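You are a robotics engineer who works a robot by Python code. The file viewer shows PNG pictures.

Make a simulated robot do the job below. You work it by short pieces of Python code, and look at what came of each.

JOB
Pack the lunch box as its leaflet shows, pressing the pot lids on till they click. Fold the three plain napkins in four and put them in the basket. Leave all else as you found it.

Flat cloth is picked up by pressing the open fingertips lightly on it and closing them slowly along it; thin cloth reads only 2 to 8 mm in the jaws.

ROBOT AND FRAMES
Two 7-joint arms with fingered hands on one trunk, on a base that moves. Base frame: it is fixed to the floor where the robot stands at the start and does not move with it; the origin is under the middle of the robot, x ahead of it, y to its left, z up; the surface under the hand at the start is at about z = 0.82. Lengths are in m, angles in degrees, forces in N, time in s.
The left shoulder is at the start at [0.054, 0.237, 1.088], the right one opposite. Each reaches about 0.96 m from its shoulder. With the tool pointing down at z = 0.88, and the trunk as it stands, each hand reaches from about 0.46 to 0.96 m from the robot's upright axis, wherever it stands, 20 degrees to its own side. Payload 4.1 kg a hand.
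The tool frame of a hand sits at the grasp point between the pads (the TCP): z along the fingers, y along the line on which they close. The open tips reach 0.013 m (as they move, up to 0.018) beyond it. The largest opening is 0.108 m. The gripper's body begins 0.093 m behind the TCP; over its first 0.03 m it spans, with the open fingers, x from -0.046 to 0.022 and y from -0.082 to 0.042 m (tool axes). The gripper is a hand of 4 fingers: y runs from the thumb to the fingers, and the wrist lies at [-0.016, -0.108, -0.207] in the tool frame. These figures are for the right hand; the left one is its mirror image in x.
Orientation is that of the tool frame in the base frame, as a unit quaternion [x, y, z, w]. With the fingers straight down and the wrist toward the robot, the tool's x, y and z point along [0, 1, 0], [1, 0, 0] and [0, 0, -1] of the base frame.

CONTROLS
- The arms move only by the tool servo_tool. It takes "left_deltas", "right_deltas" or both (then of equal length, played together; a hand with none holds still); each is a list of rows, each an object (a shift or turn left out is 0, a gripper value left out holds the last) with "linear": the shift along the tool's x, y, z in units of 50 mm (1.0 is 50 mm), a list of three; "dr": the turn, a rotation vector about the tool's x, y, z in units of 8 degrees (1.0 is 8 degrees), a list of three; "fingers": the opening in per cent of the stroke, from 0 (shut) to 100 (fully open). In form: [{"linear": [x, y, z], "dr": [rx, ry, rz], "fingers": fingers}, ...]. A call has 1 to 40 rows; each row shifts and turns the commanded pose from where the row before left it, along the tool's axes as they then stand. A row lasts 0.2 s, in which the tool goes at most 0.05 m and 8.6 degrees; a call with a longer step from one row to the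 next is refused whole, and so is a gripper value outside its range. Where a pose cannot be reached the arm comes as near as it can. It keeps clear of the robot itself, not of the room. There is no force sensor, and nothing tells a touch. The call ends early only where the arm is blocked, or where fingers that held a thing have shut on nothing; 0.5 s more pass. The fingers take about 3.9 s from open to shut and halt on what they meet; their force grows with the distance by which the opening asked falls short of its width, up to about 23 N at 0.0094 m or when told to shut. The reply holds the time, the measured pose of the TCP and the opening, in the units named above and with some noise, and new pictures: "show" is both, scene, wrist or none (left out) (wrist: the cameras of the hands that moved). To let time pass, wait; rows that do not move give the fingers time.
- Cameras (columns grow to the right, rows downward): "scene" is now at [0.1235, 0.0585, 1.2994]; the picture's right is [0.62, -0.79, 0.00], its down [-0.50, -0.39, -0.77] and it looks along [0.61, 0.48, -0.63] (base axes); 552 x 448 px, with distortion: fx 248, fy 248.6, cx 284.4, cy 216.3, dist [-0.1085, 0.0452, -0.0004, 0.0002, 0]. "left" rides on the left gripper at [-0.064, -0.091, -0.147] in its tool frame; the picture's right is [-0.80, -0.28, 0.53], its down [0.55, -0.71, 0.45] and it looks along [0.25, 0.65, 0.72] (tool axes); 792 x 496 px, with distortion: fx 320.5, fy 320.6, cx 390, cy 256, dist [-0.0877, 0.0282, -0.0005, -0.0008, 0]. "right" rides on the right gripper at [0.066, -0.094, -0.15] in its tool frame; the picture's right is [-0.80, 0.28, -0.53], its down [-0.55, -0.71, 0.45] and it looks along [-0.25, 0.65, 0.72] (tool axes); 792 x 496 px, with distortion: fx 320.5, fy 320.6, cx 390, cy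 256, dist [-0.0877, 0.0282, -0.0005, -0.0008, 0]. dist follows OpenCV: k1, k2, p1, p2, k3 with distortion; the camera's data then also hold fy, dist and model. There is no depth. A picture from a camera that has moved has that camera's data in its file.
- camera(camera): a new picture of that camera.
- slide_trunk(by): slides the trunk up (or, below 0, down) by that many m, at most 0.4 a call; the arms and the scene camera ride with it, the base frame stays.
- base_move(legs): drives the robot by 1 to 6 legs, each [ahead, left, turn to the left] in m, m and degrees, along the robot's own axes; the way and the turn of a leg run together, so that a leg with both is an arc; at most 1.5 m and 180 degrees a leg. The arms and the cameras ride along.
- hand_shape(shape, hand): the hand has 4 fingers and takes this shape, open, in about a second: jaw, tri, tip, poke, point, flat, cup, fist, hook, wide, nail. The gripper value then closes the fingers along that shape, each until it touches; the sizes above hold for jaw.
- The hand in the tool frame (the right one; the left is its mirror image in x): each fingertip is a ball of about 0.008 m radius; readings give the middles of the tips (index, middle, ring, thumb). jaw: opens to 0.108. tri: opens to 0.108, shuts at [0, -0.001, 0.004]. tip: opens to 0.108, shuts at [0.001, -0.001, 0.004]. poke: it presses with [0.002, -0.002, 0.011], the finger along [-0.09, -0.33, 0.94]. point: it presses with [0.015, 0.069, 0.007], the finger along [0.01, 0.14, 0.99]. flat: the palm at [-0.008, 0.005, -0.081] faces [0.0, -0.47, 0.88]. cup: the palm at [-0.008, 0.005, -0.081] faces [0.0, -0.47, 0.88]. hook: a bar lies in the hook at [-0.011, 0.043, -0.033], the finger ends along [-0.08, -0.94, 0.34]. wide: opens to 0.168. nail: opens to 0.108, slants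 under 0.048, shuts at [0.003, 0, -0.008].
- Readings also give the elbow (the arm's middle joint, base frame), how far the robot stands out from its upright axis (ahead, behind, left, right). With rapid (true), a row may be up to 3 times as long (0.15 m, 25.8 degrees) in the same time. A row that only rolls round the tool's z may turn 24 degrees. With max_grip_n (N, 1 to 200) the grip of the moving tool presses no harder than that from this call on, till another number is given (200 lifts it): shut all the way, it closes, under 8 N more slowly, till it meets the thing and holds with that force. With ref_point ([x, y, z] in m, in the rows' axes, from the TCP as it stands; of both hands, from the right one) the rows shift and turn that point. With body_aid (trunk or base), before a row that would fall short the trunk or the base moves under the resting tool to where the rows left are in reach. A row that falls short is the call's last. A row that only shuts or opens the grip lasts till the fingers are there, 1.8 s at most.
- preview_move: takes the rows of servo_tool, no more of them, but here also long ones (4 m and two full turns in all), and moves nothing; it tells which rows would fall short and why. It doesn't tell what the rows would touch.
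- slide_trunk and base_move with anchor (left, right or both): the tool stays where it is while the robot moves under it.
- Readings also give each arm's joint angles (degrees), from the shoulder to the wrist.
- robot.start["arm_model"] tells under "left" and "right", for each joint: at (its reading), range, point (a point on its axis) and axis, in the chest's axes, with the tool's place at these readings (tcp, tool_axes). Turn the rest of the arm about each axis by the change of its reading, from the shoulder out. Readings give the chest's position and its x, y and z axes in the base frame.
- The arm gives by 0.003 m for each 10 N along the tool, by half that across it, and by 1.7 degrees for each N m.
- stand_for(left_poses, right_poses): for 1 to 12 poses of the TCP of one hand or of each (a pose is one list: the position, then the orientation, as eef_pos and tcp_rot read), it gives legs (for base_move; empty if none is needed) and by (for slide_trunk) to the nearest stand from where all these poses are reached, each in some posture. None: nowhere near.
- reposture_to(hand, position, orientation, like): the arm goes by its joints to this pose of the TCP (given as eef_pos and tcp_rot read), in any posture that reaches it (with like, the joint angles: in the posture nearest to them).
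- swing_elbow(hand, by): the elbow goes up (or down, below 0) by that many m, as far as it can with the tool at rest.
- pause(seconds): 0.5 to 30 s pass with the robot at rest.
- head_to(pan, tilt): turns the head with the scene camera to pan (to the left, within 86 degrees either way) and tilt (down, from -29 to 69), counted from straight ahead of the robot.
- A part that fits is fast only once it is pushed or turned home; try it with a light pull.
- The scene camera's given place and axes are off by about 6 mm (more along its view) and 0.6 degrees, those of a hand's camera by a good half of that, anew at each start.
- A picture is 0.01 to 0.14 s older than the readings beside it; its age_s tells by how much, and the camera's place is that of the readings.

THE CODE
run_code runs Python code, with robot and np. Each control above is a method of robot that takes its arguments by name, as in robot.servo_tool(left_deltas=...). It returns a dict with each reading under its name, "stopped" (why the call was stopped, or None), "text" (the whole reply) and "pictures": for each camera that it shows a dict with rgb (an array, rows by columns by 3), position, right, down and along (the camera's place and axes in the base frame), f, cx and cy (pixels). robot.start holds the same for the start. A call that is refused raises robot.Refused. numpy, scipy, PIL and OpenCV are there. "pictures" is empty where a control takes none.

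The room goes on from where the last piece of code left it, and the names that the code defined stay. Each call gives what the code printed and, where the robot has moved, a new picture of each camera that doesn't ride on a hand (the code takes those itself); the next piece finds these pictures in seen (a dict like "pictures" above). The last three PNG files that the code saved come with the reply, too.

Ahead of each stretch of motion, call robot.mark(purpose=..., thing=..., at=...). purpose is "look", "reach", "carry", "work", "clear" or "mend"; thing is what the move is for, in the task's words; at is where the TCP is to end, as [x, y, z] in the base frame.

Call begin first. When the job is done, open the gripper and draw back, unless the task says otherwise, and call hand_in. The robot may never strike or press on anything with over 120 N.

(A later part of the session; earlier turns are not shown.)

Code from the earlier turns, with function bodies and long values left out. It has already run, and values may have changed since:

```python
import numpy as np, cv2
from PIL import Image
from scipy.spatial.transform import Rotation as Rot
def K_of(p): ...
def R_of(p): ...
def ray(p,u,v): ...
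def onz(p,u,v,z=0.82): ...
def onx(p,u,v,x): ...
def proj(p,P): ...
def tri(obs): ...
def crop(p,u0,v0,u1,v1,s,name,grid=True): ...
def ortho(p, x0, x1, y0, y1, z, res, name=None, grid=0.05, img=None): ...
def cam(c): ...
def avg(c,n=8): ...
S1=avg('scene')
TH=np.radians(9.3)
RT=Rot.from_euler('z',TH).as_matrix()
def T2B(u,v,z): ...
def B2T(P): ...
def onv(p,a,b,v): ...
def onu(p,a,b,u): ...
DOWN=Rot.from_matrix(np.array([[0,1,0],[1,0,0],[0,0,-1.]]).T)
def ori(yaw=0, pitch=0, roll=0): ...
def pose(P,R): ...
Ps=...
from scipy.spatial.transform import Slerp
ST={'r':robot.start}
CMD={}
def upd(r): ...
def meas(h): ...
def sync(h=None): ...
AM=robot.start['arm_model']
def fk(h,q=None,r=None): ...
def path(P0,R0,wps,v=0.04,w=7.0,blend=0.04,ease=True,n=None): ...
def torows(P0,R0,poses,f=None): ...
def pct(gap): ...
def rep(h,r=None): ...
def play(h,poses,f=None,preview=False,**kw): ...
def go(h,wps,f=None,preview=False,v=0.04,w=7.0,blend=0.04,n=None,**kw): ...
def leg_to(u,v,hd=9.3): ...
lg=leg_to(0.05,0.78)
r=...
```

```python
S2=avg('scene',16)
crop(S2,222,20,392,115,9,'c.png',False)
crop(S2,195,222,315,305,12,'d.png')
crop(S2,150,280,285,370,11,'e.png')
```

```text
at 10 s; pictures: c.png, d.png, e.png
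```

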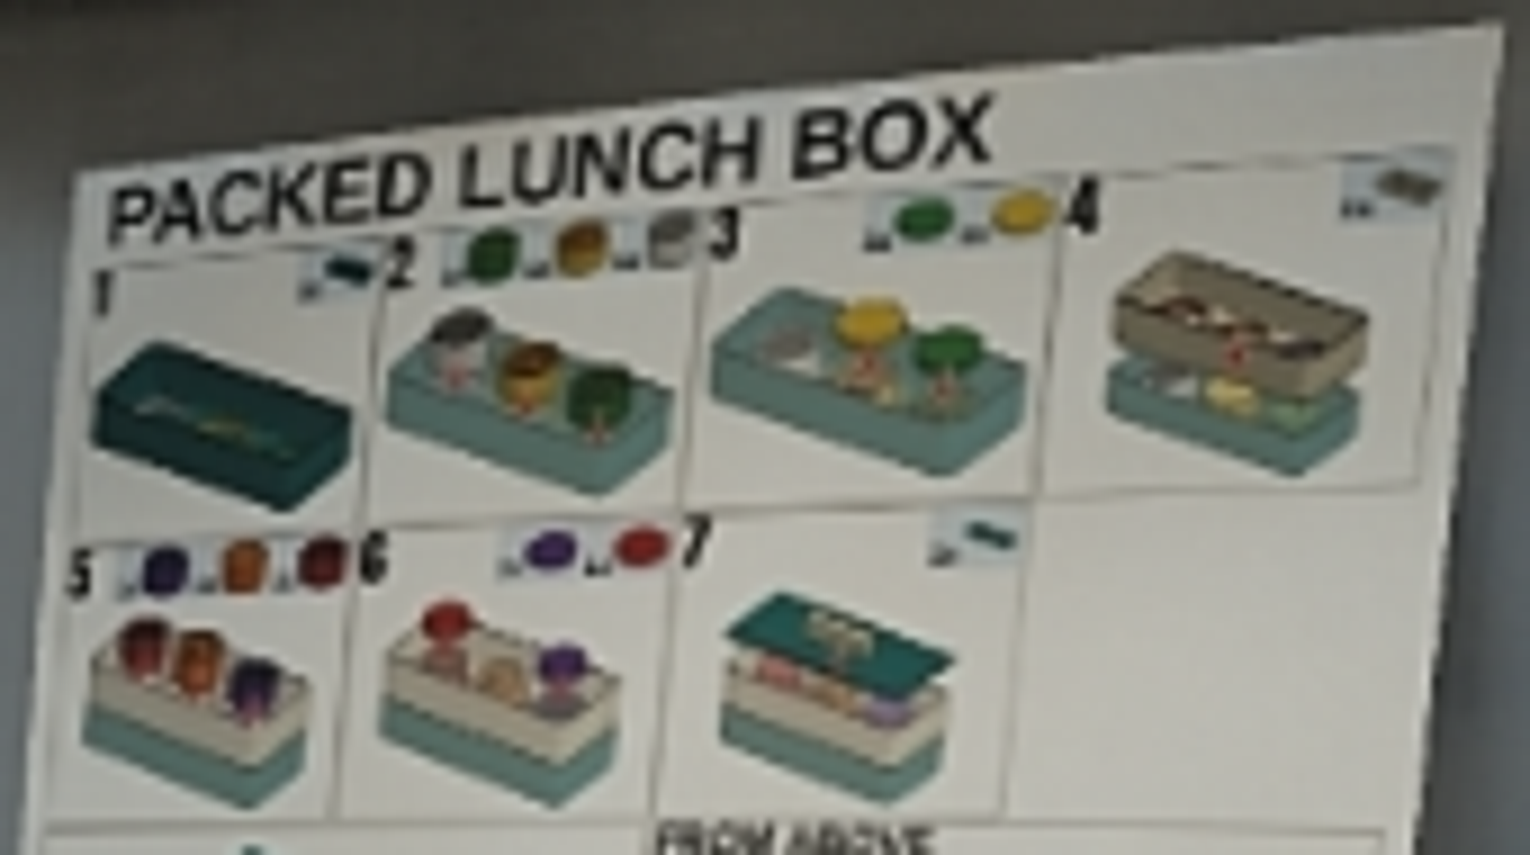

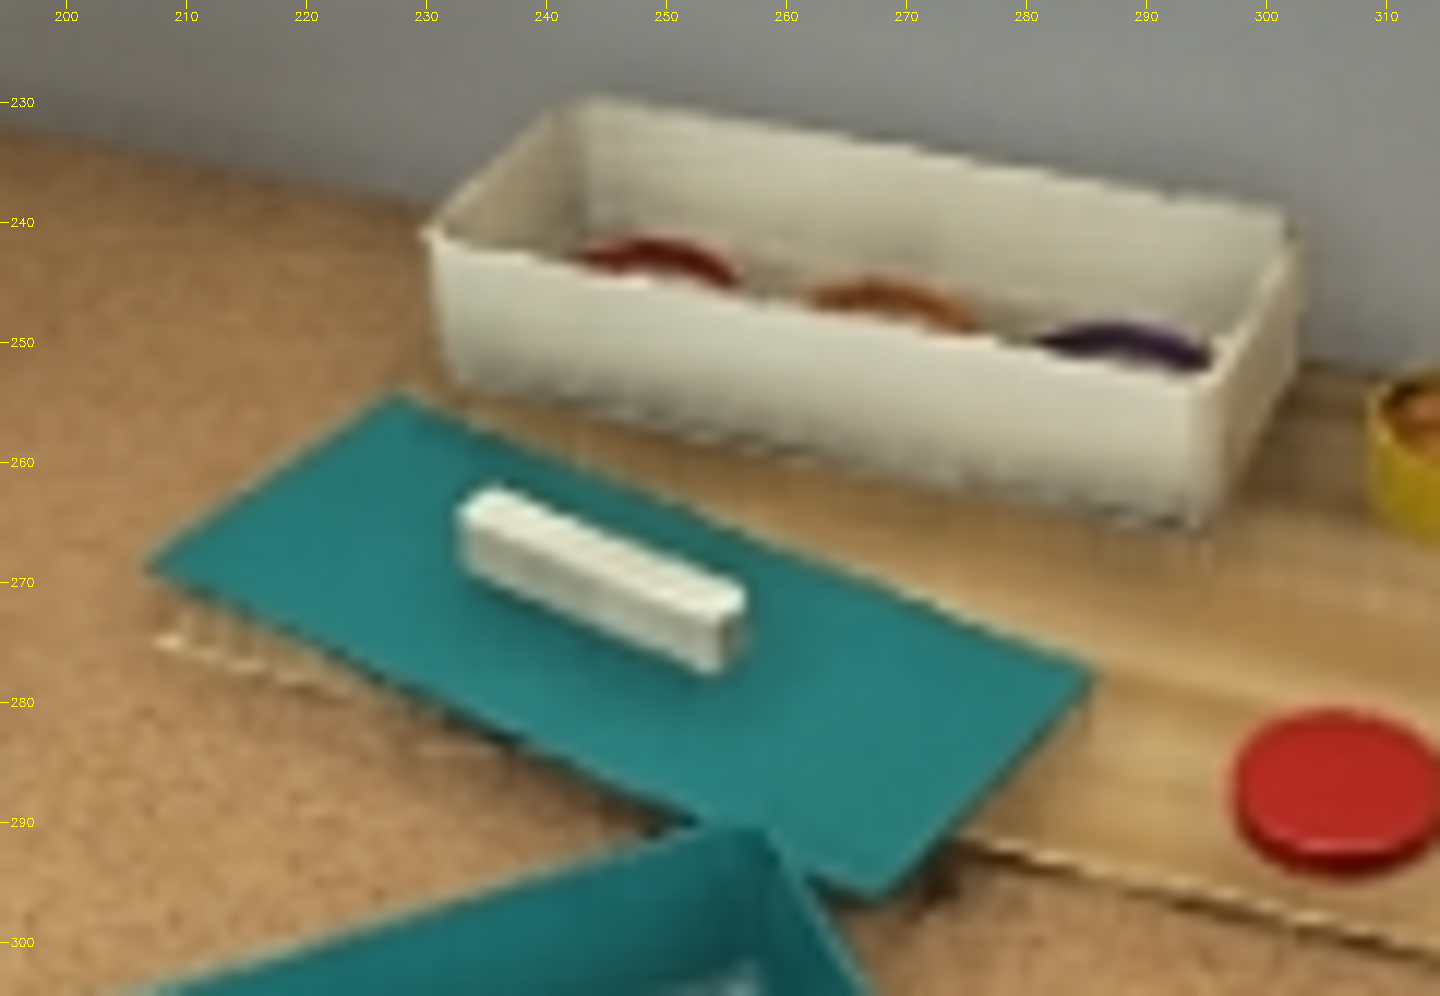

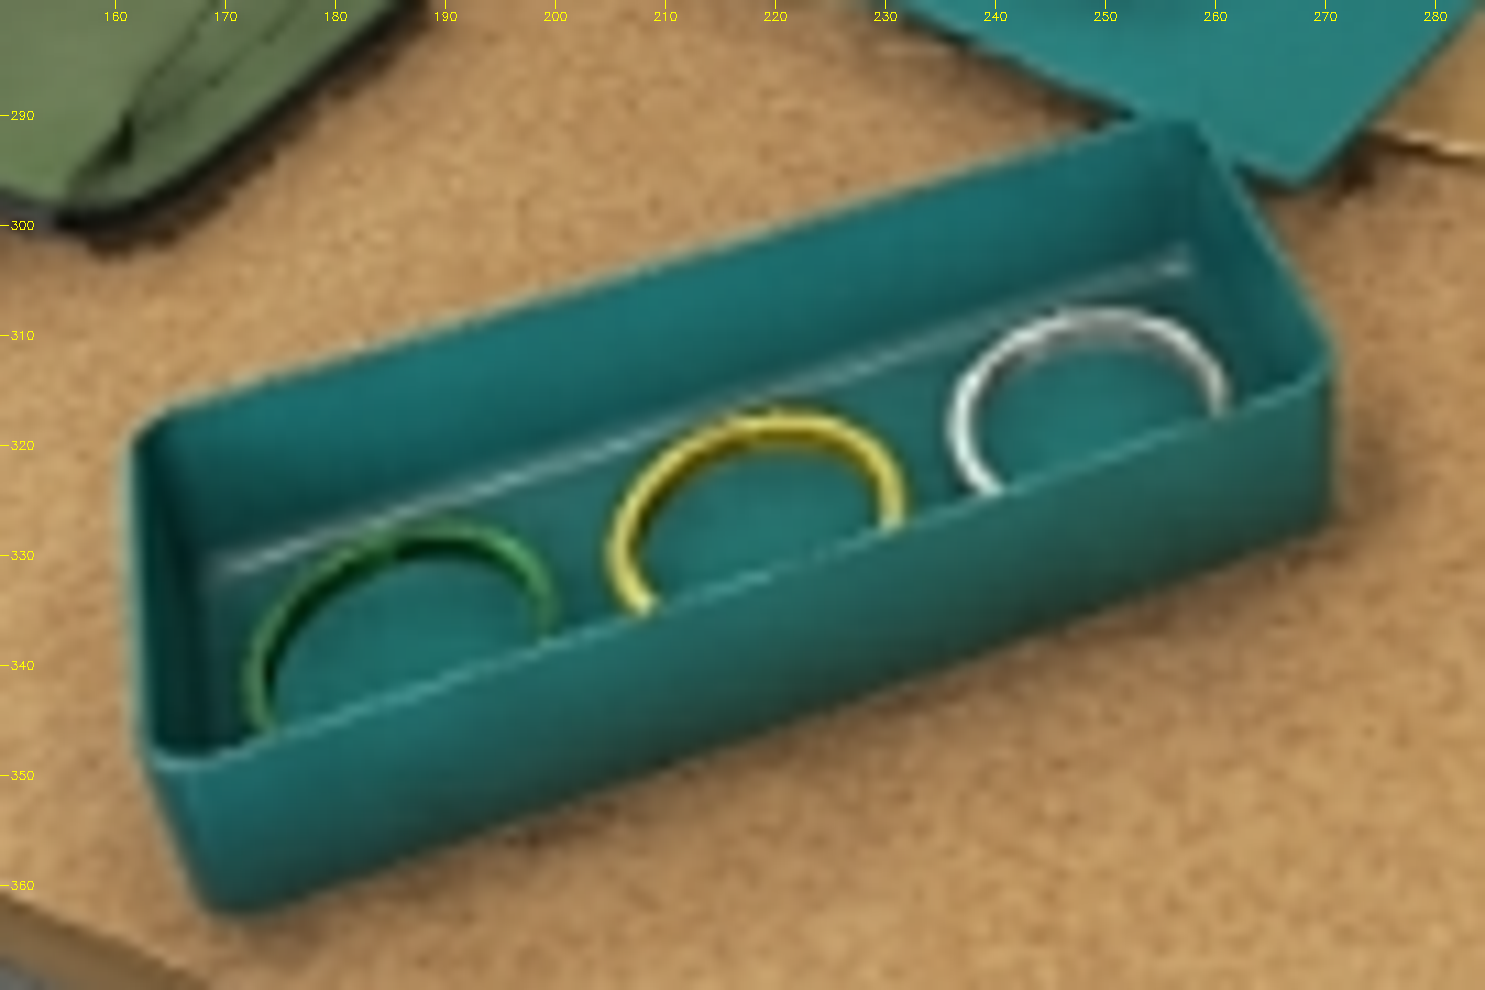

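```python
def toT(p):
    q=dict(p)
    for k in('position','right','down','along'): q[k]=RT.T@np.array(p[k],float)
    return q
S2T=toT(S2)
ortho(S2T,0.4,1.0,0.5,1.45,0.828,0.0007,'o.png',0.05)
crop(S2,290,240,445,320,10,'c.png')
for z in(0.86,0.865,0.87):
    c=[onz(S2T,u,v,z) for u,v in[(161,317.5),(257,289),(271,312.5),(163.5,350.5)]]
    print(z,np.round(c,3).tolist(),[round(float(np.linalg.norm(c[i]-c[i-1])),4) for i in range(4)])
print([onz(S2T,u,v).round(3) for u,v in[(169,364),(271,327)]])
print('edge',[onz(S2T,u,v).round(3) for u,v in[(56,319),(160,364),(300,423)]],'back',[onz(S2T,u,v).round(3) for u,v in[(187,231),(228,238),(440,275)]])
```

```text
0.86 [[0.497, 1.242, 0.86], [0.678, 1.066, 0.86], [0.61, 0.996, 0.86], [0.427, 1.168, 0.86]] [0.1013, 0.2518, 0.0974, 0.251]
0.865 [[0.494, 1.237, 0.865], [0.673, 1.064, 0.865], [0.606, 0.994, 0.865], [0.425, 1.164, 0.865]] [0.1002, 0.2491, 0.0964, 0.2483]
0.87 [[0.49, 1.232, 0.87], [0.667, 1.061, 0.87], [0.601, 0.992, 0.87], [0.422, 1.16, 0.87]] [0.0991, 0.2464, 0.0953, 0.2456]
[array([0.426, 1.163, 0.82 ]), array([0.601, 0.993, 0.82 ])]
edge [array([0.413, 1.541, 0.82 ]), array([0.418, 1.181, 0.82 ]), array([0.419, 0.862, 0.82 ])] back [array([0.956, 1.548, 0.82 ]), array([0.965, 1.34 , 0.82 ]), array([0.979, 0.539, 0.82 ])]
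at 10 s; pictures: o.png, c.png
```

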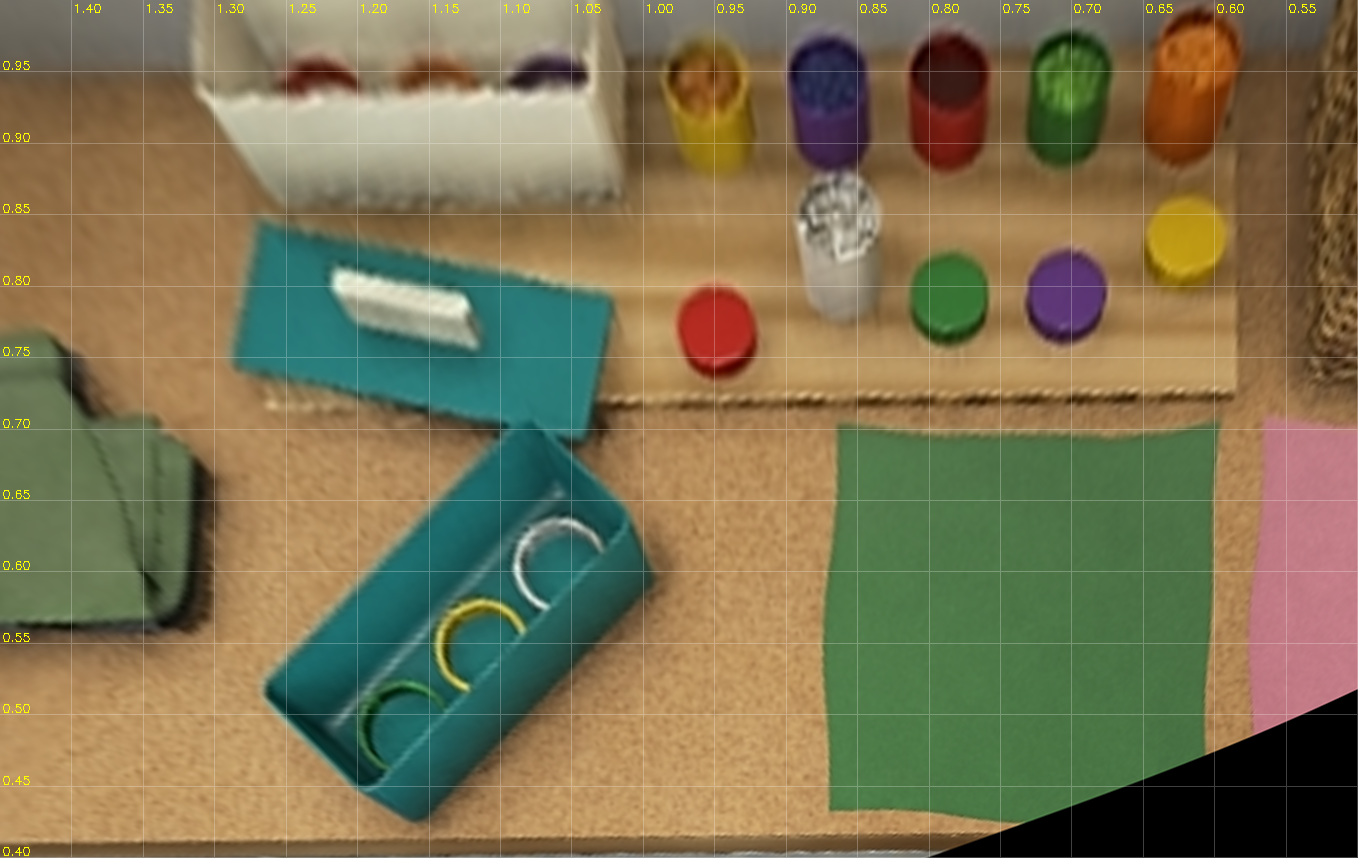

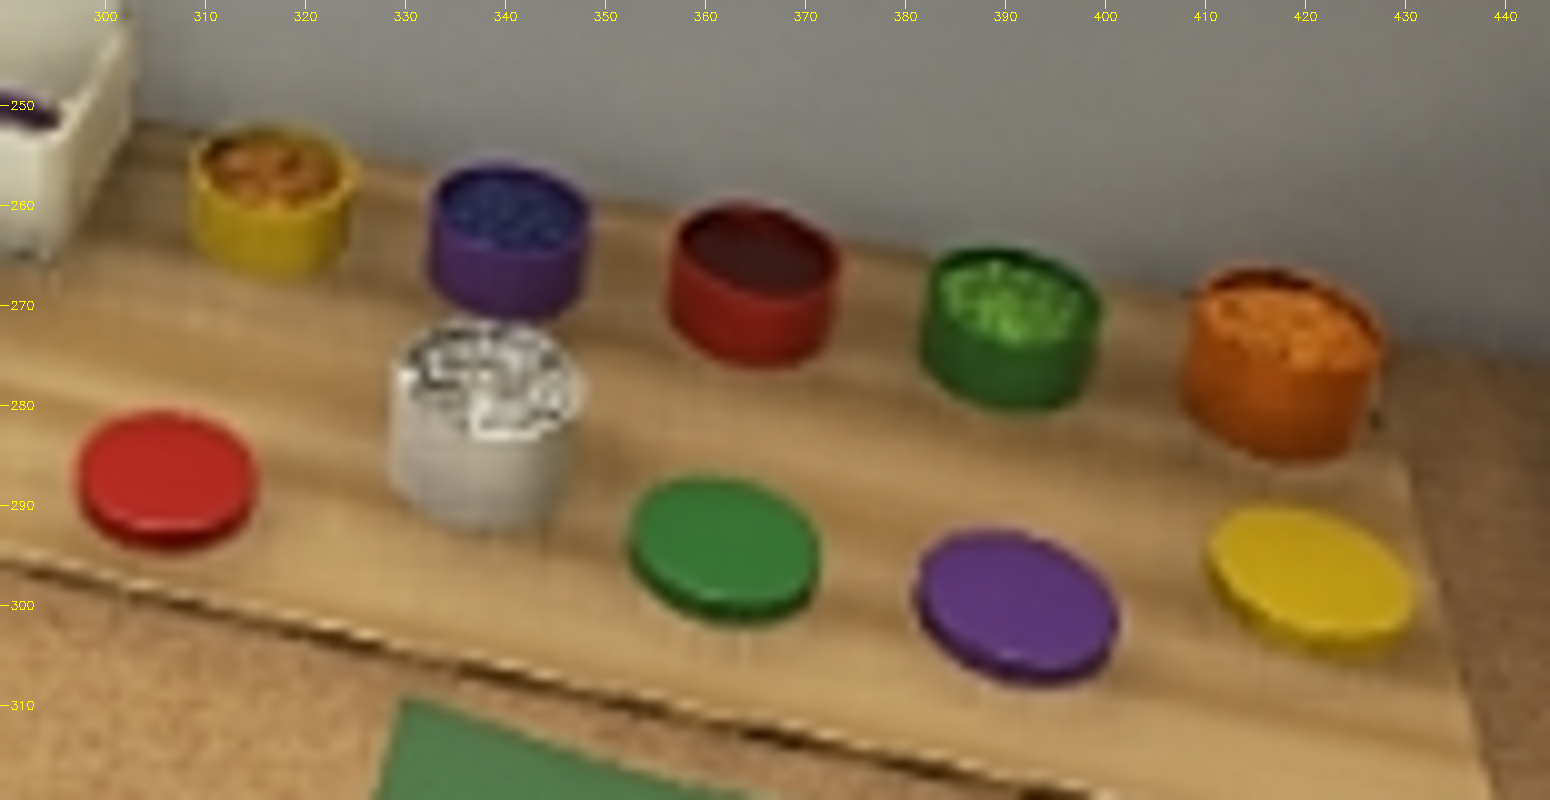

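```python
def oT(yaw=0,pitch=0,roll=0): return ori(yaw+9.3,pitch,roll)
def W(u,v,z,yaw=None,pitch=0,roll=0,sp=None): return (T2B(u,v,z),None if yaw is None else oT(yaw,pitch,roll),sp)
def mark(p,t,u,v,z): robot.mark(purpose=p,thing=t,at=[float(x) for x in T2B(u,v,z)])
SH={}
def shot(name,c='left',n=6):
    rs=[robot.camera(camera=c) for _ in range(n)]
    ps=[r['pictures'][c] for r in rs]
    p=dict(ps[-1]); p['rgb']=np.mean([q['rgb'].astype(float) for q in ps],0).round().astype('uint8')
    for k in('position','right','down','along'): p[k]=np.mean([q[k] for q in ps],0)
    p=toT(p); p['cam']=c; p['keys']=list(rs[-1].keys())
    for h in('left','right'):
        src=rs if h+'_eef_pos' in rs[-1] else [ST['r']]
        p[h+'_P']=B2T(np.mean([r[h+'_eef_pos'] for r in src],0))
        p[h+'_R']=RT.T@Rot.from_quat([r[h+'_tcp_rot'] for r in src]).mean().as_matrix()
        p[h+'_tips']=np.mean([r[h+'_fingertips'] for r in src],0)
    p['sd']=np.std([q['position'] for q in ps],0)
    SH[name]=p; return p
def save(p,name,s=2): Image.fromarray(p['rgb']).resize((int(p['rgb'].shape[1]*s),int(p['rgb'].shape[0]*s)),Image.LANCZOS).save(name)
mark('reach','green pot',0.91,0.705,0.85)
r=upd(robot.hand_shape(shape='tip',hand='left')); print(r['left_fingertips'],r['left_finger_gap'])
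go('left',[W(0.46,1.24,0.96,10)],preview=True)
go('left',[W(0.46,1.24,0.96,10)],f=pct(0.066))
print(ST['r']['left_fingertips'])
p=shot('a1'); save(p,'l.png'); print(p['keys'],p['sd'],p['left_tips'])
s=shot('s3','scene'); crop(s,20,150,260,390,5,'c.png')
```

```text
[[-0.0011, 0.06, 0.0043], [0.0105, -0.004, -0.0461], [0.0273, -0.0079, -0.0573], [0.007, -0.0614, 0.0019]] 0.1038
left hand would fall short: row 6 (row 6: joint 1, 4 at its end (1 is at the shoulder); short by 0.019 m and 1.0 degrees; another posture of the arm reaches the last pose; with body_aid the robot looks for a place from which the rows are in reach)
left fingertips at the last pose, as now bent (base frame): [[0.31, 1.317, 0.957], [0.246, 1.306, 1.007], [0.236, 1.321, 1.018], [0.193, 1.285, 0.959]]
left t 13.8 T [0.3984 1.2928 0.9642] err mm [-61.6  52.8   4.2] rot err [-0.2  0.1 -3.5] gap 0.0663 q [-66.6, 77.2, 71.6, 143.8, 78.4, -62.7, 38.9] elbow [-0.04  1.37  1.13] stopped None
[[0.0006, 0.0408, 0.0043], [0.0106, -0.0042, -0.0501], [0.0262, -0.0075, -0.0598], [0.0036, -0.0405, 0.0033]]
['stopped', 'text', 'taken', 'pictures'] [0.00000000e+00 2.22044605e-16 2.22044605e-16] [[ 0.0006  0.0408  0.0043]
 [ 0.0106 -0.0042 -0.0501]
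 [ 0.0262 -0.0075 -0.0598]
 [ 0.0036 -0.0405  0.0033]]
at 14 s; pictures: scene, l.png, c.png
```

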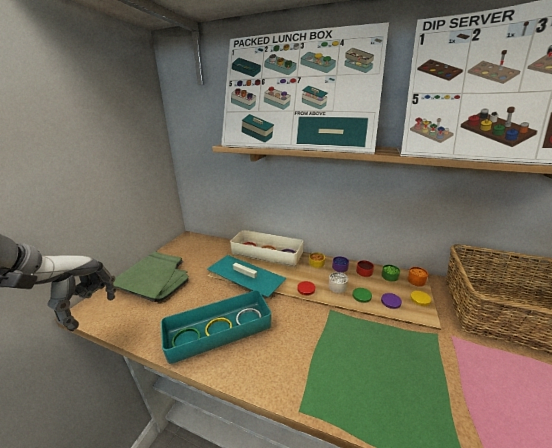

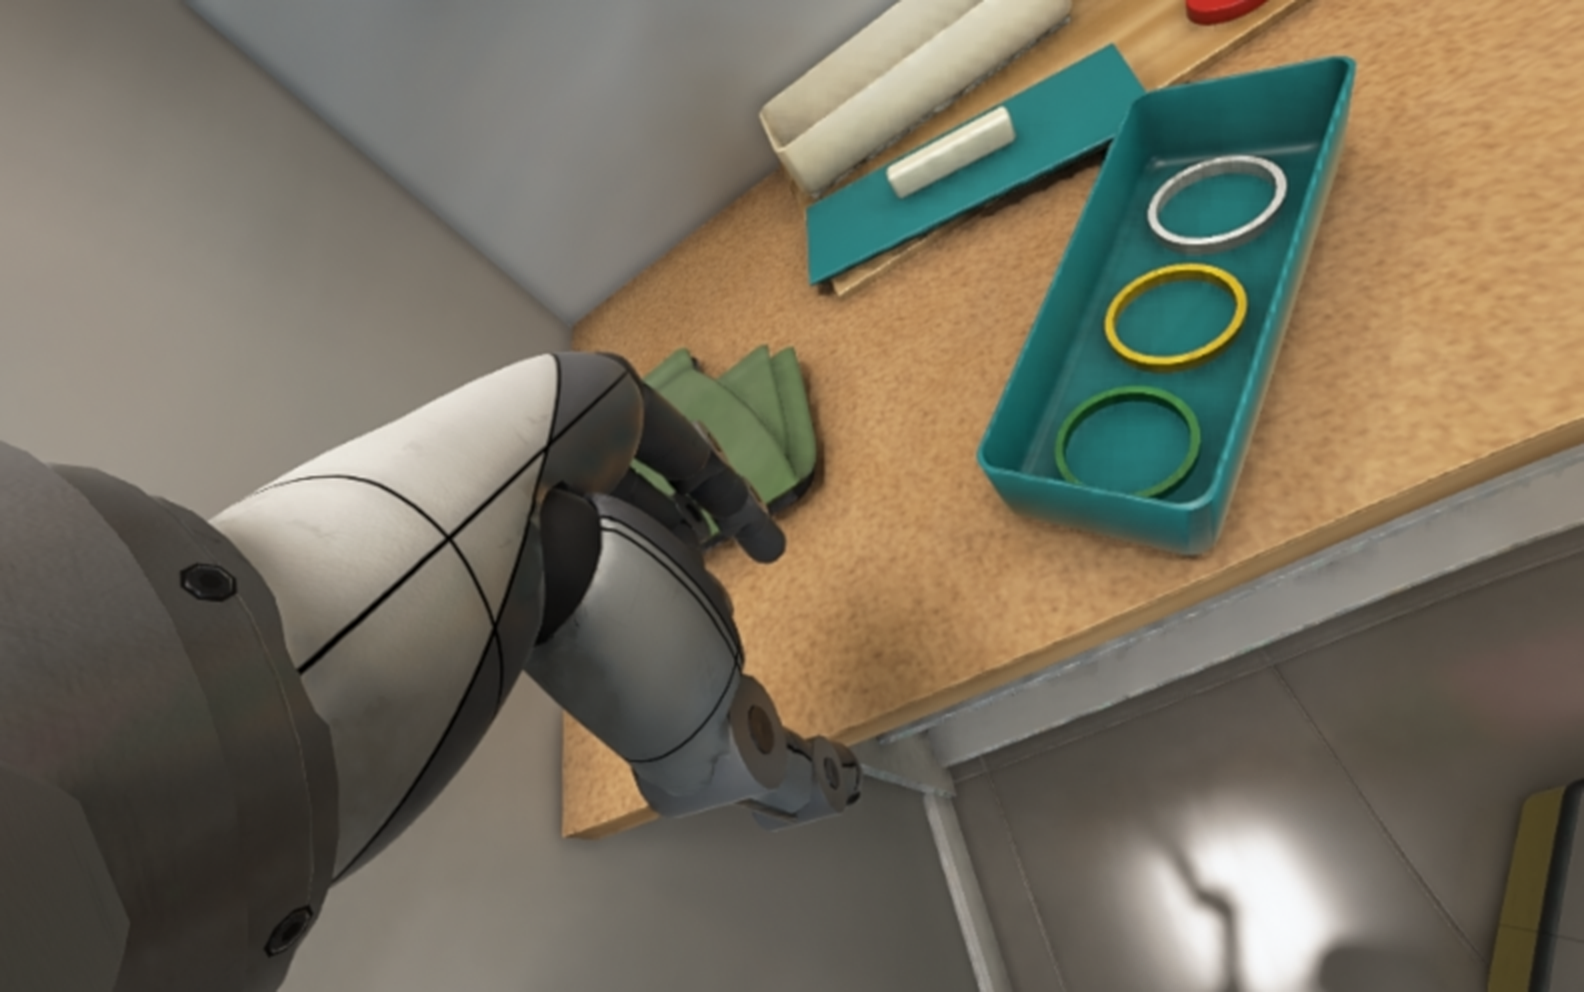

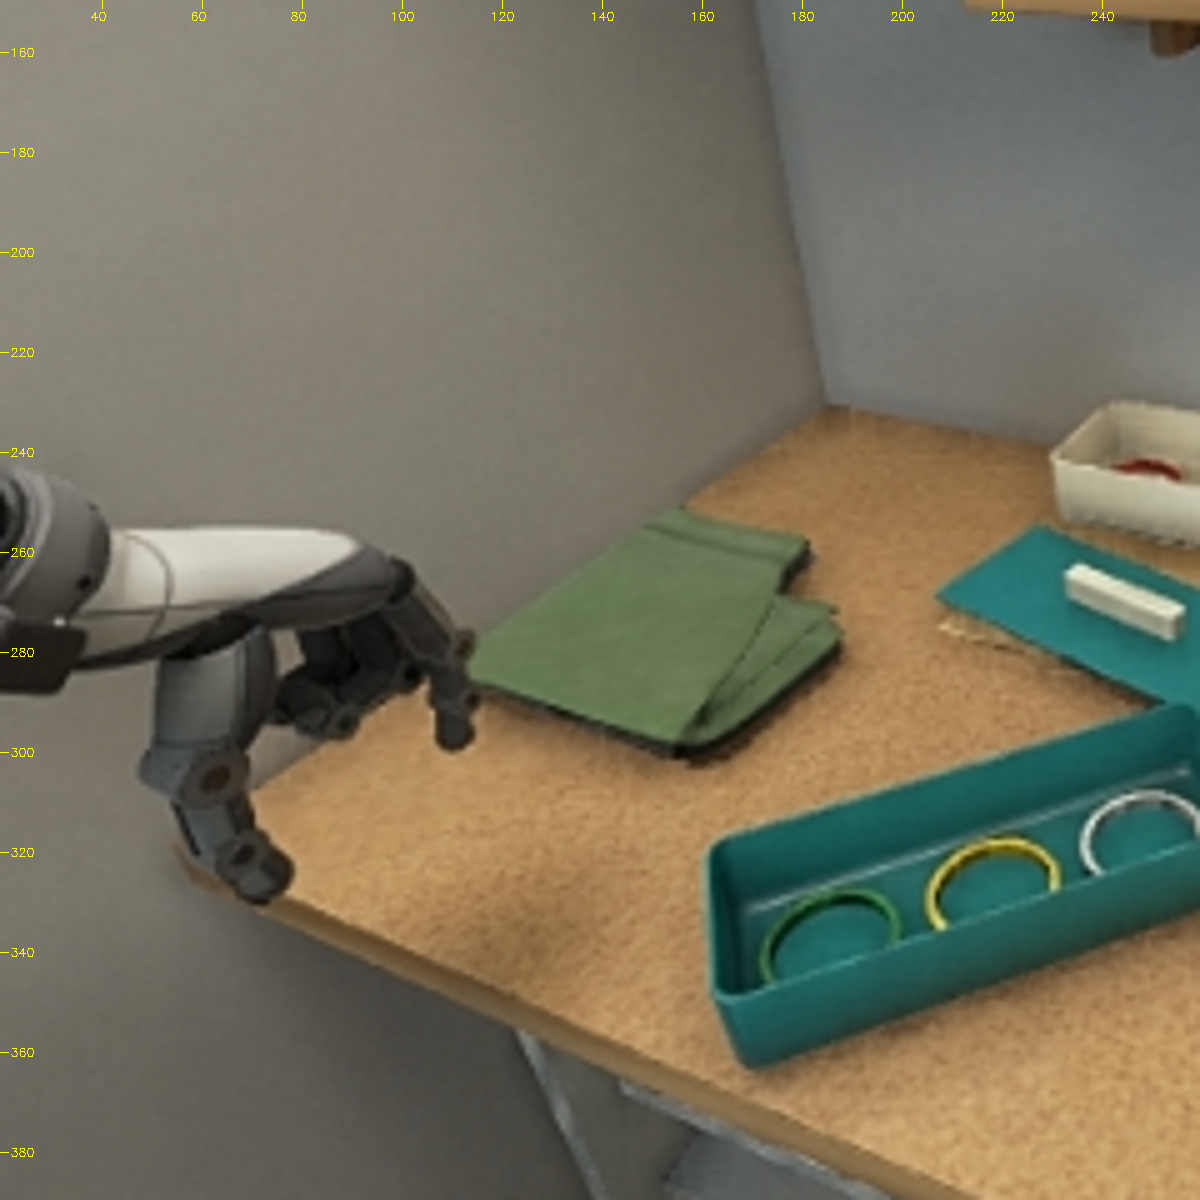

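```python
sync('left')
a1=SH['a1'];s3=SH['s3']
def totool(p,X,h='left'): return p[h+'_R'].T@(np.array(X)-p[h+'_P'])
for n,(a,b) in dict(mcp=((380.5,365.5),(62.5,305)),ip=((416,388),(68,321)),itip=((382.5,271.5),(110.5,296))).items():
    X,e=tri([(a1,*a),(s3,*b)]); print(n,totool(a1,X).round(4),e)
def sideview(p,h,name,x=0,res=0.0002):
    q=dict(p);R=p[h+'_R'];M=np.array([-R[:,2],-R[:,1],np.cross(-R[:,2],-R[:,1])])
    q['position']=M@(p['position']-p[h+'_P'])
    for k in('right','down','along'): q[k]=M@p[k]
    ortho(q,-0.03,0.13,-0.09,0.11,x,res,name,0.01)
sideview(s3,'left','c.png')
print(proj(a1,a1['left_P']+a1['left_tips']@a1['left_R'].T))
crop(a1,320,200,460,430,5,'d.png')
from scipy.optimize import least_squares
def ik(h,P,R,q0,r=None,wq=0.0005):
    lo,hi=np.array(AM[h]['range']).T
    def f(q):
        pts,M=fk(h,q,r)
        return np.r_[(pts[-1]-P)*100,(Rot.from_matrix(M)*R.inv()).as_rotvec()*20,(q-q0)*wq]
    s=least_squares(f,np.clip(q0,lo+1,hi-1),bounds=(lo,hi),max_nfev=60)
    return s.x,np.linalg.norm(s.fun[:6])
def iks(h,P,R,n=30,r=None,seed=0):
    lo,hi=np.array(AM[h]['range']).T;rng=np.random.default_rng(seed);out=[]
    for i in range(n):
        q,e=ik(h,P,R,rng.uniform(lo,hi),r)
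        if e<0.05: out.append((np.min(np.minimum(q-lo,hi-q)),q,B2T(fk(h,q,r)[0][3])))
    out.sort(key=lambda x:-x[0]); return out
for w in [W(0.55,1.115,0.86,10),W(0.91,0.705,0.85,0),W(0.55,1.115,0.88,-134)]:
    print(B2T(w[0]))
    for m,q,e in iks('left',w[0],w[1],24)[:8]: print('  ',round(m),q.round(0),e.round(2))
```

```text
mcp [-0.0183 -0.0517 -0.0612] [array([2. , 7.7]), array([ 1.4, -1.2])]
ip [-0.009  -0.0497 -0.0199] [array([1.3, 8. ]), array([ 2. , -1.5])]
itip [-0.0059  0.0338 -0.0014] [array([-0., -0.]), array([-0.,  0.])]
[[376.50983776 272.52131978]
 [317.42298255 308.23561436]
 [277.4752032  324.50256459]
 [412.09115485 394.70677055]]
[0.55  1.115 0.86 ]
   17 [  24.   76.  -13.  127. -124.   85. -124.] [0.24 1.37 1.01]
   16 [  45.   90.  -43.  128. -120.   70. -113.] [0.25 1.38 1.12]
   16 [ 101.   92. -110.  128. -122.   54.  -99.] [0.27 1.35 1.23]
   15 [  79.   94.  -84.  129. -121.   60. -105.] [0.26 1.36 1.19]
   10 [123.  -5. 137. 128. -56. -63. -99.] [0.46 0.83 1.25]
   1 [  16.   44.   -7.  143.   32. -111.   50.] [0.25 1.27 0.83]
   0 [  16.   58.  -14.  144.   38. -102.   61.] [0.24 1.33 0.89]
   0 [ 129.    7.  147.  127.  -56.  -52. -110.] [0.45 0.89 1.31]
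[0.91  0.705 0.85 ]
   28 [ 89.   5. -80.  34.  62. -59.  57.] [0.51 0.9  1.07]
   27 [ 100.    4. -117.   37.   98.  -45.   61.] [0.51 0.88 1.12]
   25 [ 85.   2. -66.  31.  50. -62.  52.] [0.5  0.89 1.05]
   25 [ 85.   2. -65.  31.  49. -62.  52.] [0.5  0.89 1.05]
   23 [ 84.  -0. -56.  28.  42. -63.  49.] [0.5  0.88 1.04]
   18 [ 84.  -5. -40.  22.  28. -63.  43.] [0.49 0.86 1.04]
   11 [ 104.   -1. -136.   33.  123.  -40.   55.] [0.49 0.85 1.13]
   11 [ 87.  -9. -26.  13.  18. -59.  39.] [0.48 0.83 1.06]
[0.55  1.115 0.88 ]
   23 [ 68.  78. -76.  88. -50.  92.  66.] [0.34 1.34 1.12]
   18 [ 56.  75. -45. 106. 128. -97. -87.] [0.33 1.34 1.08]
   14 [113.   3. 130. 106.  57. 101. -33.] [0.49 0.9  1.21]
   12 [  49.   71.  -34.  106.  124. -103.  -83.] [0.33 1.34 1.05]
   11 [111.   1. 127. 107.  59. 104. -34.] [0.5  0.89 1.2 ]
   10 [ 108.   75. -137.   91.  -27.   75.   46.] [0.36 1.29 1.25]
   5 [ 106.   -1.  129.   85. -110. -110.  166.] [0.5  0.89 1.16]
   1 [103.  -5. 115. 107.  63. 114. -40.] [0.5  0.87 1.14]
at 14 s; pictures: c.png, d.png
```

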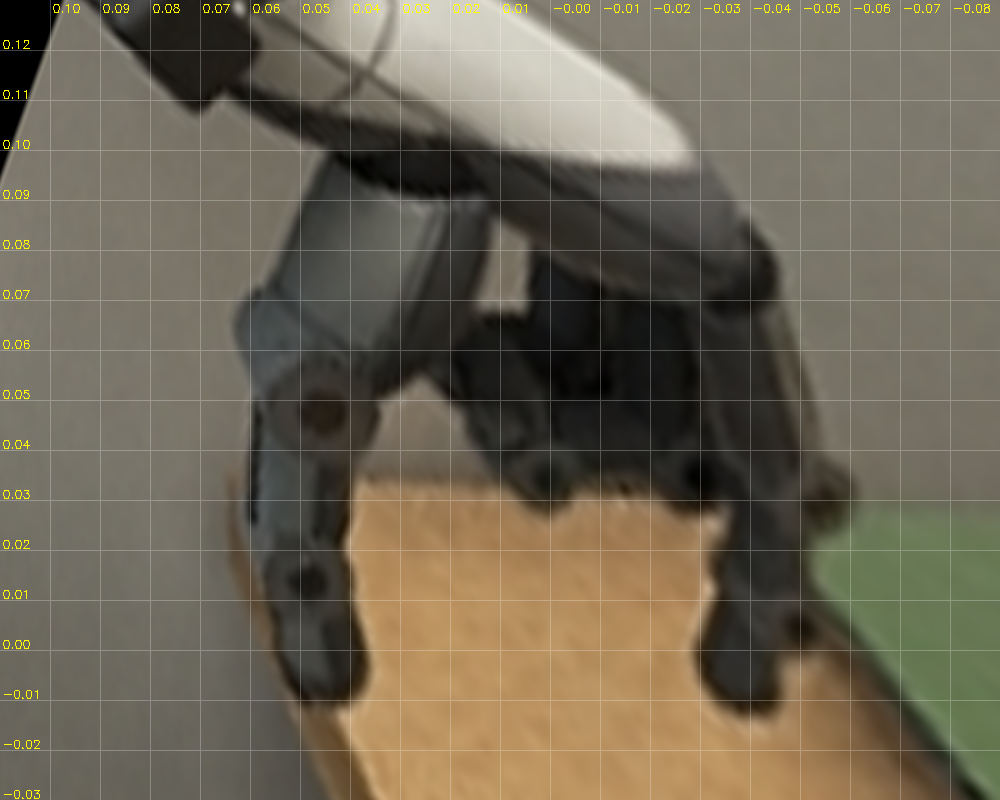

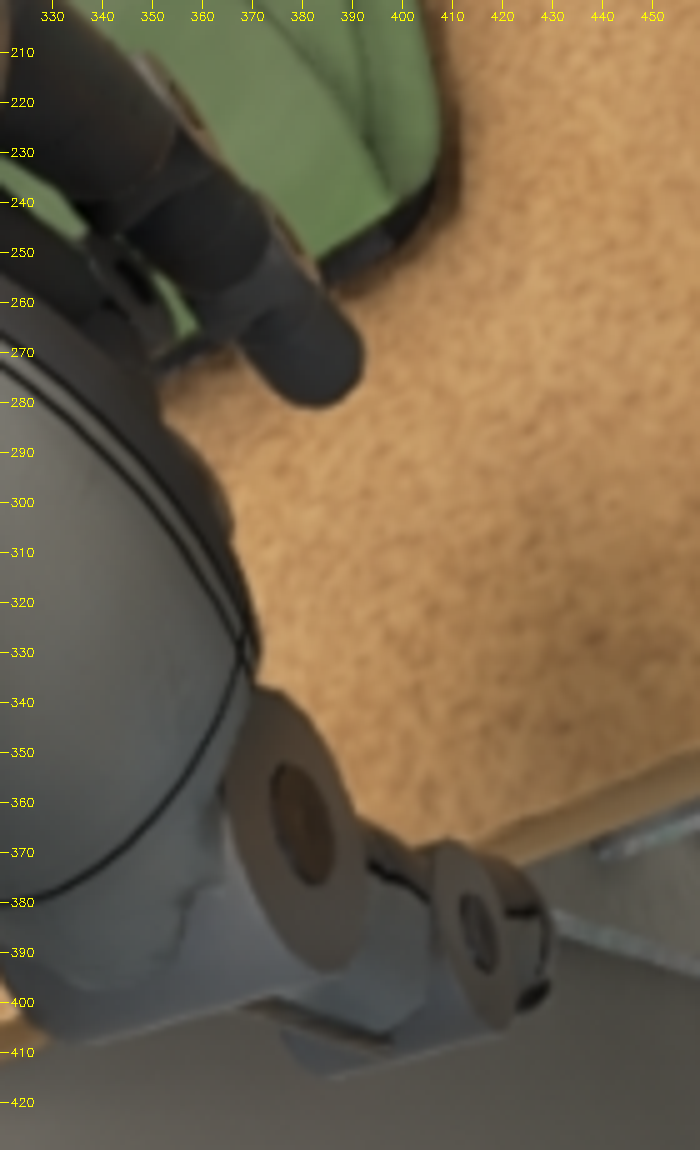

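```python
def fake(u,v,hd=9.3,dz=0):
    r=dict(ST['r']); r['chest position']=list(T2B(u,v,1.0815+dz)); r['chest axes']=Rot.from_euler('z',hd,degrees=True).as_matrix().T.tolist(); return r
print(B2T(ST['r']['chest position']))
keys=dict(orange=W(0.91,0.625,0.85,0),green=W(0.91,0.705,0.85,0),yellow=W(0.905,0.95,0.85,0),tray=W(0.9,1.14,0.86,0),gring=W(0.492,1.168,0.85,10),gringhi=W(0.492,1.168,0.96,10),wring=W(0.606,1.06,0.85,10),turn=W(0.55,1.115,0.9,-134),cover=W(0.55,1.115,0.93,46))
qA=np.array([85,50,-75,90,-110,70,-100.]);qB=np.array([70,20,-50,80,60,-70,55.])
lo,hi=np.array(AM['left']['range']).T
for st in [(0.05,0.775,9.3,0),(0.09,0.70,9.3,0),(0.10,0.62,9.3,0),(0.09,0.70,-5,0)]:
    r=fake(*st);print(st)
    for k,w in keys.items():
        s=f'  {k:8s}'
        for q0 in(qA,qB):
            q,e=ik('left',w[0],w[1],q0,r); s+=f' | e {e*10:5.1f} {q.round(0).astype(int)} el {B2T(fk("left",q,r)[0][3]).round(2)}'
        print(s)
```

```text
[0.05119474 0.77734437 1.082     ]
(0.05, 0.775, 9.3, 0)
  orange   | e  28.3 [  91   -5  -18    7 -164   52 -148] el [0.49 0.85 1.09] | e  20.5 [  96   -7 -107   21   90  -48   59] el [0.48 0.82 1.08]
  green    | e   3.3 [  90    0  -14    7 -164   56 -156] el [0.5  0.88 1.1 ] | e   0.0 [ 86   2 -69  30  53 -61  52] el [0.5  0.89 1.05]
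  yellow   | e   0.0 [  81   38  -73   45 -107   54 -151] el [0.51 1.12 1.09] | e   0.0 [ 70  34 -56  67  47 -68  47] el [0.5  1.12 1.01]
  tray     | e   4.7 [  77   53  -76   42  -90   48 -172] el [0.46 1.21 1.1 ] | e   0.0 [ 63  45 -43  64  54 -65  26] el [0.46 1.2  1.01]
  gring    | e   0.0 [  73  107  -85  133 -122   51 -110] el [0.17 1.37 1.2 ] | e   0.0 [-27 122  -8 144  23 -42 108] el [0.18 1.34 1.26]
  gringhi  | e   0.0 [  83  114  -78  131 -101   59 -126] el [0.13 1.37 1.22] | e   7.7 [-66 105  66 144  65 -62  74] el [0.12 1.38 1.2 ]
  wring    | e   0.0 [  78   80  -80  120 -122   66 -102] el [0.34 1.33 1.16] | e   0.0 [ 35  64 -39 136  38 -93  75] el [0.31 1.33 0.96]
  turn     | e 104.4 [ 110   56 -147   72 -164  -93 -141] el [0.44 1.2  1.25] | e   0.0 [  50   71  -32  105  126 -105  -82] el [0.34 1.34 1.05]
  cover    | e   0.0 [  86   86  -77  126 -112   94  -75] el [0.31 1.34 1.2 ] | e   5.2 [  49   75  -41  144   59 -115  114] el [0.32 1.35 1.06]
(0.09, 0.7, 9.3, 0)
  orange   | e   0.0 [  91   12  -75   32 -114   60 -135] el [0.56 0.86 1.1 ] | e   0.0 [ 80  10 -65  54  44 -71  63] el [0.55 0.87 1.03]
  green    | e   0.0 [  88   24  -77   46 -113   60 -133] el [0.56 0.95 1.1 ] | e   0.0 [ 75  20 -62  67  42 -74  61] el [0.55 0.95 1.01]
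  yellow   | e   0.0 [  78   51  -74   60 -105   53 -149] el [0.51 1.13 1.1 ] | e   0.0 [ 61  43 -48  80  46 -72  44] el [0.5  1.12 0.99]
  tray     | e  11.3 [  73   63  -75   52  -90   46 -172] el [0.46 1.2  1.1 ] | e   0.0 [ 55  51 -33  70  54 -68  20] el [0.46 1.17 0.99]
  gring    | e   0.0 [  70  120  -91  129 -114   36 -128] el [0.13 1.29 1.23] | e   0.0 [-43  86  25 144  45 -59  63] el [0.08 1.31 1.09]
  gringhi  | e   0.0 [  85  128  -87  127  -93   50 -147] el [0.08 1.28 1.22] | e   0.6 [-66  91  66 144  68 -61  58] el [0.07 1.3  1.16]
  wring    | e   0.0 [  75   94  -82  124 -120   56 -109] el [0.29 1.29 1.18] | e   0.0 [ 17  70 -20 140  41 -88  67] el [0.26 1.29 0.96]
  turn     | e 130.9 [ 102   62 -147   61 -164 -107 -145] el [0.46 1.17 1.21] | e   0.0 [  43   82  -30  106  129 -105  -92] el [0.31 1.29 1.08]
  cover    | e   0.0 [  82  101  -77  129 -112   85  -85] el [0.25 1.29 1.21] | e  12.9 [  22   76  -11  144   56 -115   98] el [0.27 1.3  1.02]
(0.1, 0.62, 9.3, 0)
  orange   | e   0.0 [  88   26  -77   50 -114   60 -131] el [0.57 0.88 1.1 ] | e   0.0 [ 74  21 -61  70  41 -75  62] el [0.56 0.88 1.01]
  green    | e   0.0 [  85   36  -77   58 -112   58 -133] el [0.56 0.95 1.11] | e   0.0 [ 69  30 -58  77  42 -75  59] el [0.55 0.94 1.  ]
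  yellow   | e   0.0 [  74   58  -71   59 -101   51 -159] el [0.49 1.09 1.09] | e   0.0 [ 56  48 -42  81  49 -70  37] el [0.48 1.08 0.98]
  tray     | e  32.9 [  72   68  -76   52  -90   43 -172] el [0.44 1.14 1.11] | e   0.0 [ 55  56 -33  62  62 -64  10] el [0.46 1.11 1.01]
  gring    | e   0.0 [  72  125 -101  117  -95   25 -157] el [0.1  1.2  1.23] | e   0.0 [-15  50  34 136  54 -93  23] el [0.11 1.16 0.85]
  gringhi  | e   0.0 [  90  132  -98  116  -84   47 -167] el [0.05 1.2  1.21] | e   0.0 [   2   54   44  137   65 -115   25] el [0.2  1.18 0.88]
  wring    | e   0.0 [  72  104  -86  118 -114   44 -124] el [0.24 1.22 1.2 ] | e   0.0 [  3  67  -1 135  45 -85  51] el [0.22 1.21 0.93]
  turn     | e 133.0 [  94   65 -147   46 -164 -115 -151] el [0.46 1.11 1.18] | e   0.0 [  33   82  -18   98  126 -115 -100] el [0.3  1.22 1.07]
  cover    | e   0.0 [  80  112  -80  124 -111   73  -98] el [0.19 1.22 1.22] | e   0.0 [   5   70    9  141   48 -113   80] el [0.22 1.22 0.96]
(0.09, 0.7, -5, 0)
  orange   | e   0.0 [  86   37  -79   58 -116   64 -120] el [0.62 0.91 1.11] | e   0.0 [ 68  31 -58  77  38 -82  70] el [0.6  0.91 1.  ]
  green    | e   0.0 [  83   48  -79   67 -115   62 -121] el [0.61 0.98 1.12] | e   0.0 [ 63  41 -54  86  39 -82  67] el [0.59 0.98 0.99]
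  yellow   | e   0.0 [  72   74  -76   74 -104   50 -142] el [0.53 1.15 1.13] | e   0.0 [ 41  57 -29  94  43 -78  45] el [0.51 1.13 0.96]
  tray     | e   5.1 [  53   84  -57   62  -90   47 -172] el [0.46 1.21 1.1 ] | e   0.0 [ 32  69 -17  83  57 -68  25] el [0.46 1.2  0.99]
  gring    | e   0.0 [  58  141  -97  131 -113   21 -131] el [0.15 1.23 1.28] | e   0.0 [  54  142 -114  142    1  -20  105] el [0.14 1.22 1.29]
  gringhi  | e  20.4 [  81  147  -91  127  -88   51 -155] el [0.09 1.24 1.23] | e  17.1 [-66  67  74 144  79 -72  43] el [0.08 1.28 1.09]
  wring    | e   0.0 [  72  117  -89  131 -122   49 -107] el [0.29 1.26 1.22] | e   0.0 [-39  90  19 144  40 -66  81] el [0.26 1.29 1.11]
  turn     | e 267.2 [ 117   74 -147  144 -134   52 -172] el [0.5  1.11 1.28] | e   0.0 [  -5   80   25  112  128 -115  -86] el [0.32 1.28 1.02]
  cover    | e   0.0 [  79  126  -82  135 -111   78  -88] el [0.23 1.26 1.23] | e  38.7 [  4 147 -40 144  66 -38 119] el [0.28 1.13 1.39]
at 14 s; pictures: none, as the robot has not moved
```

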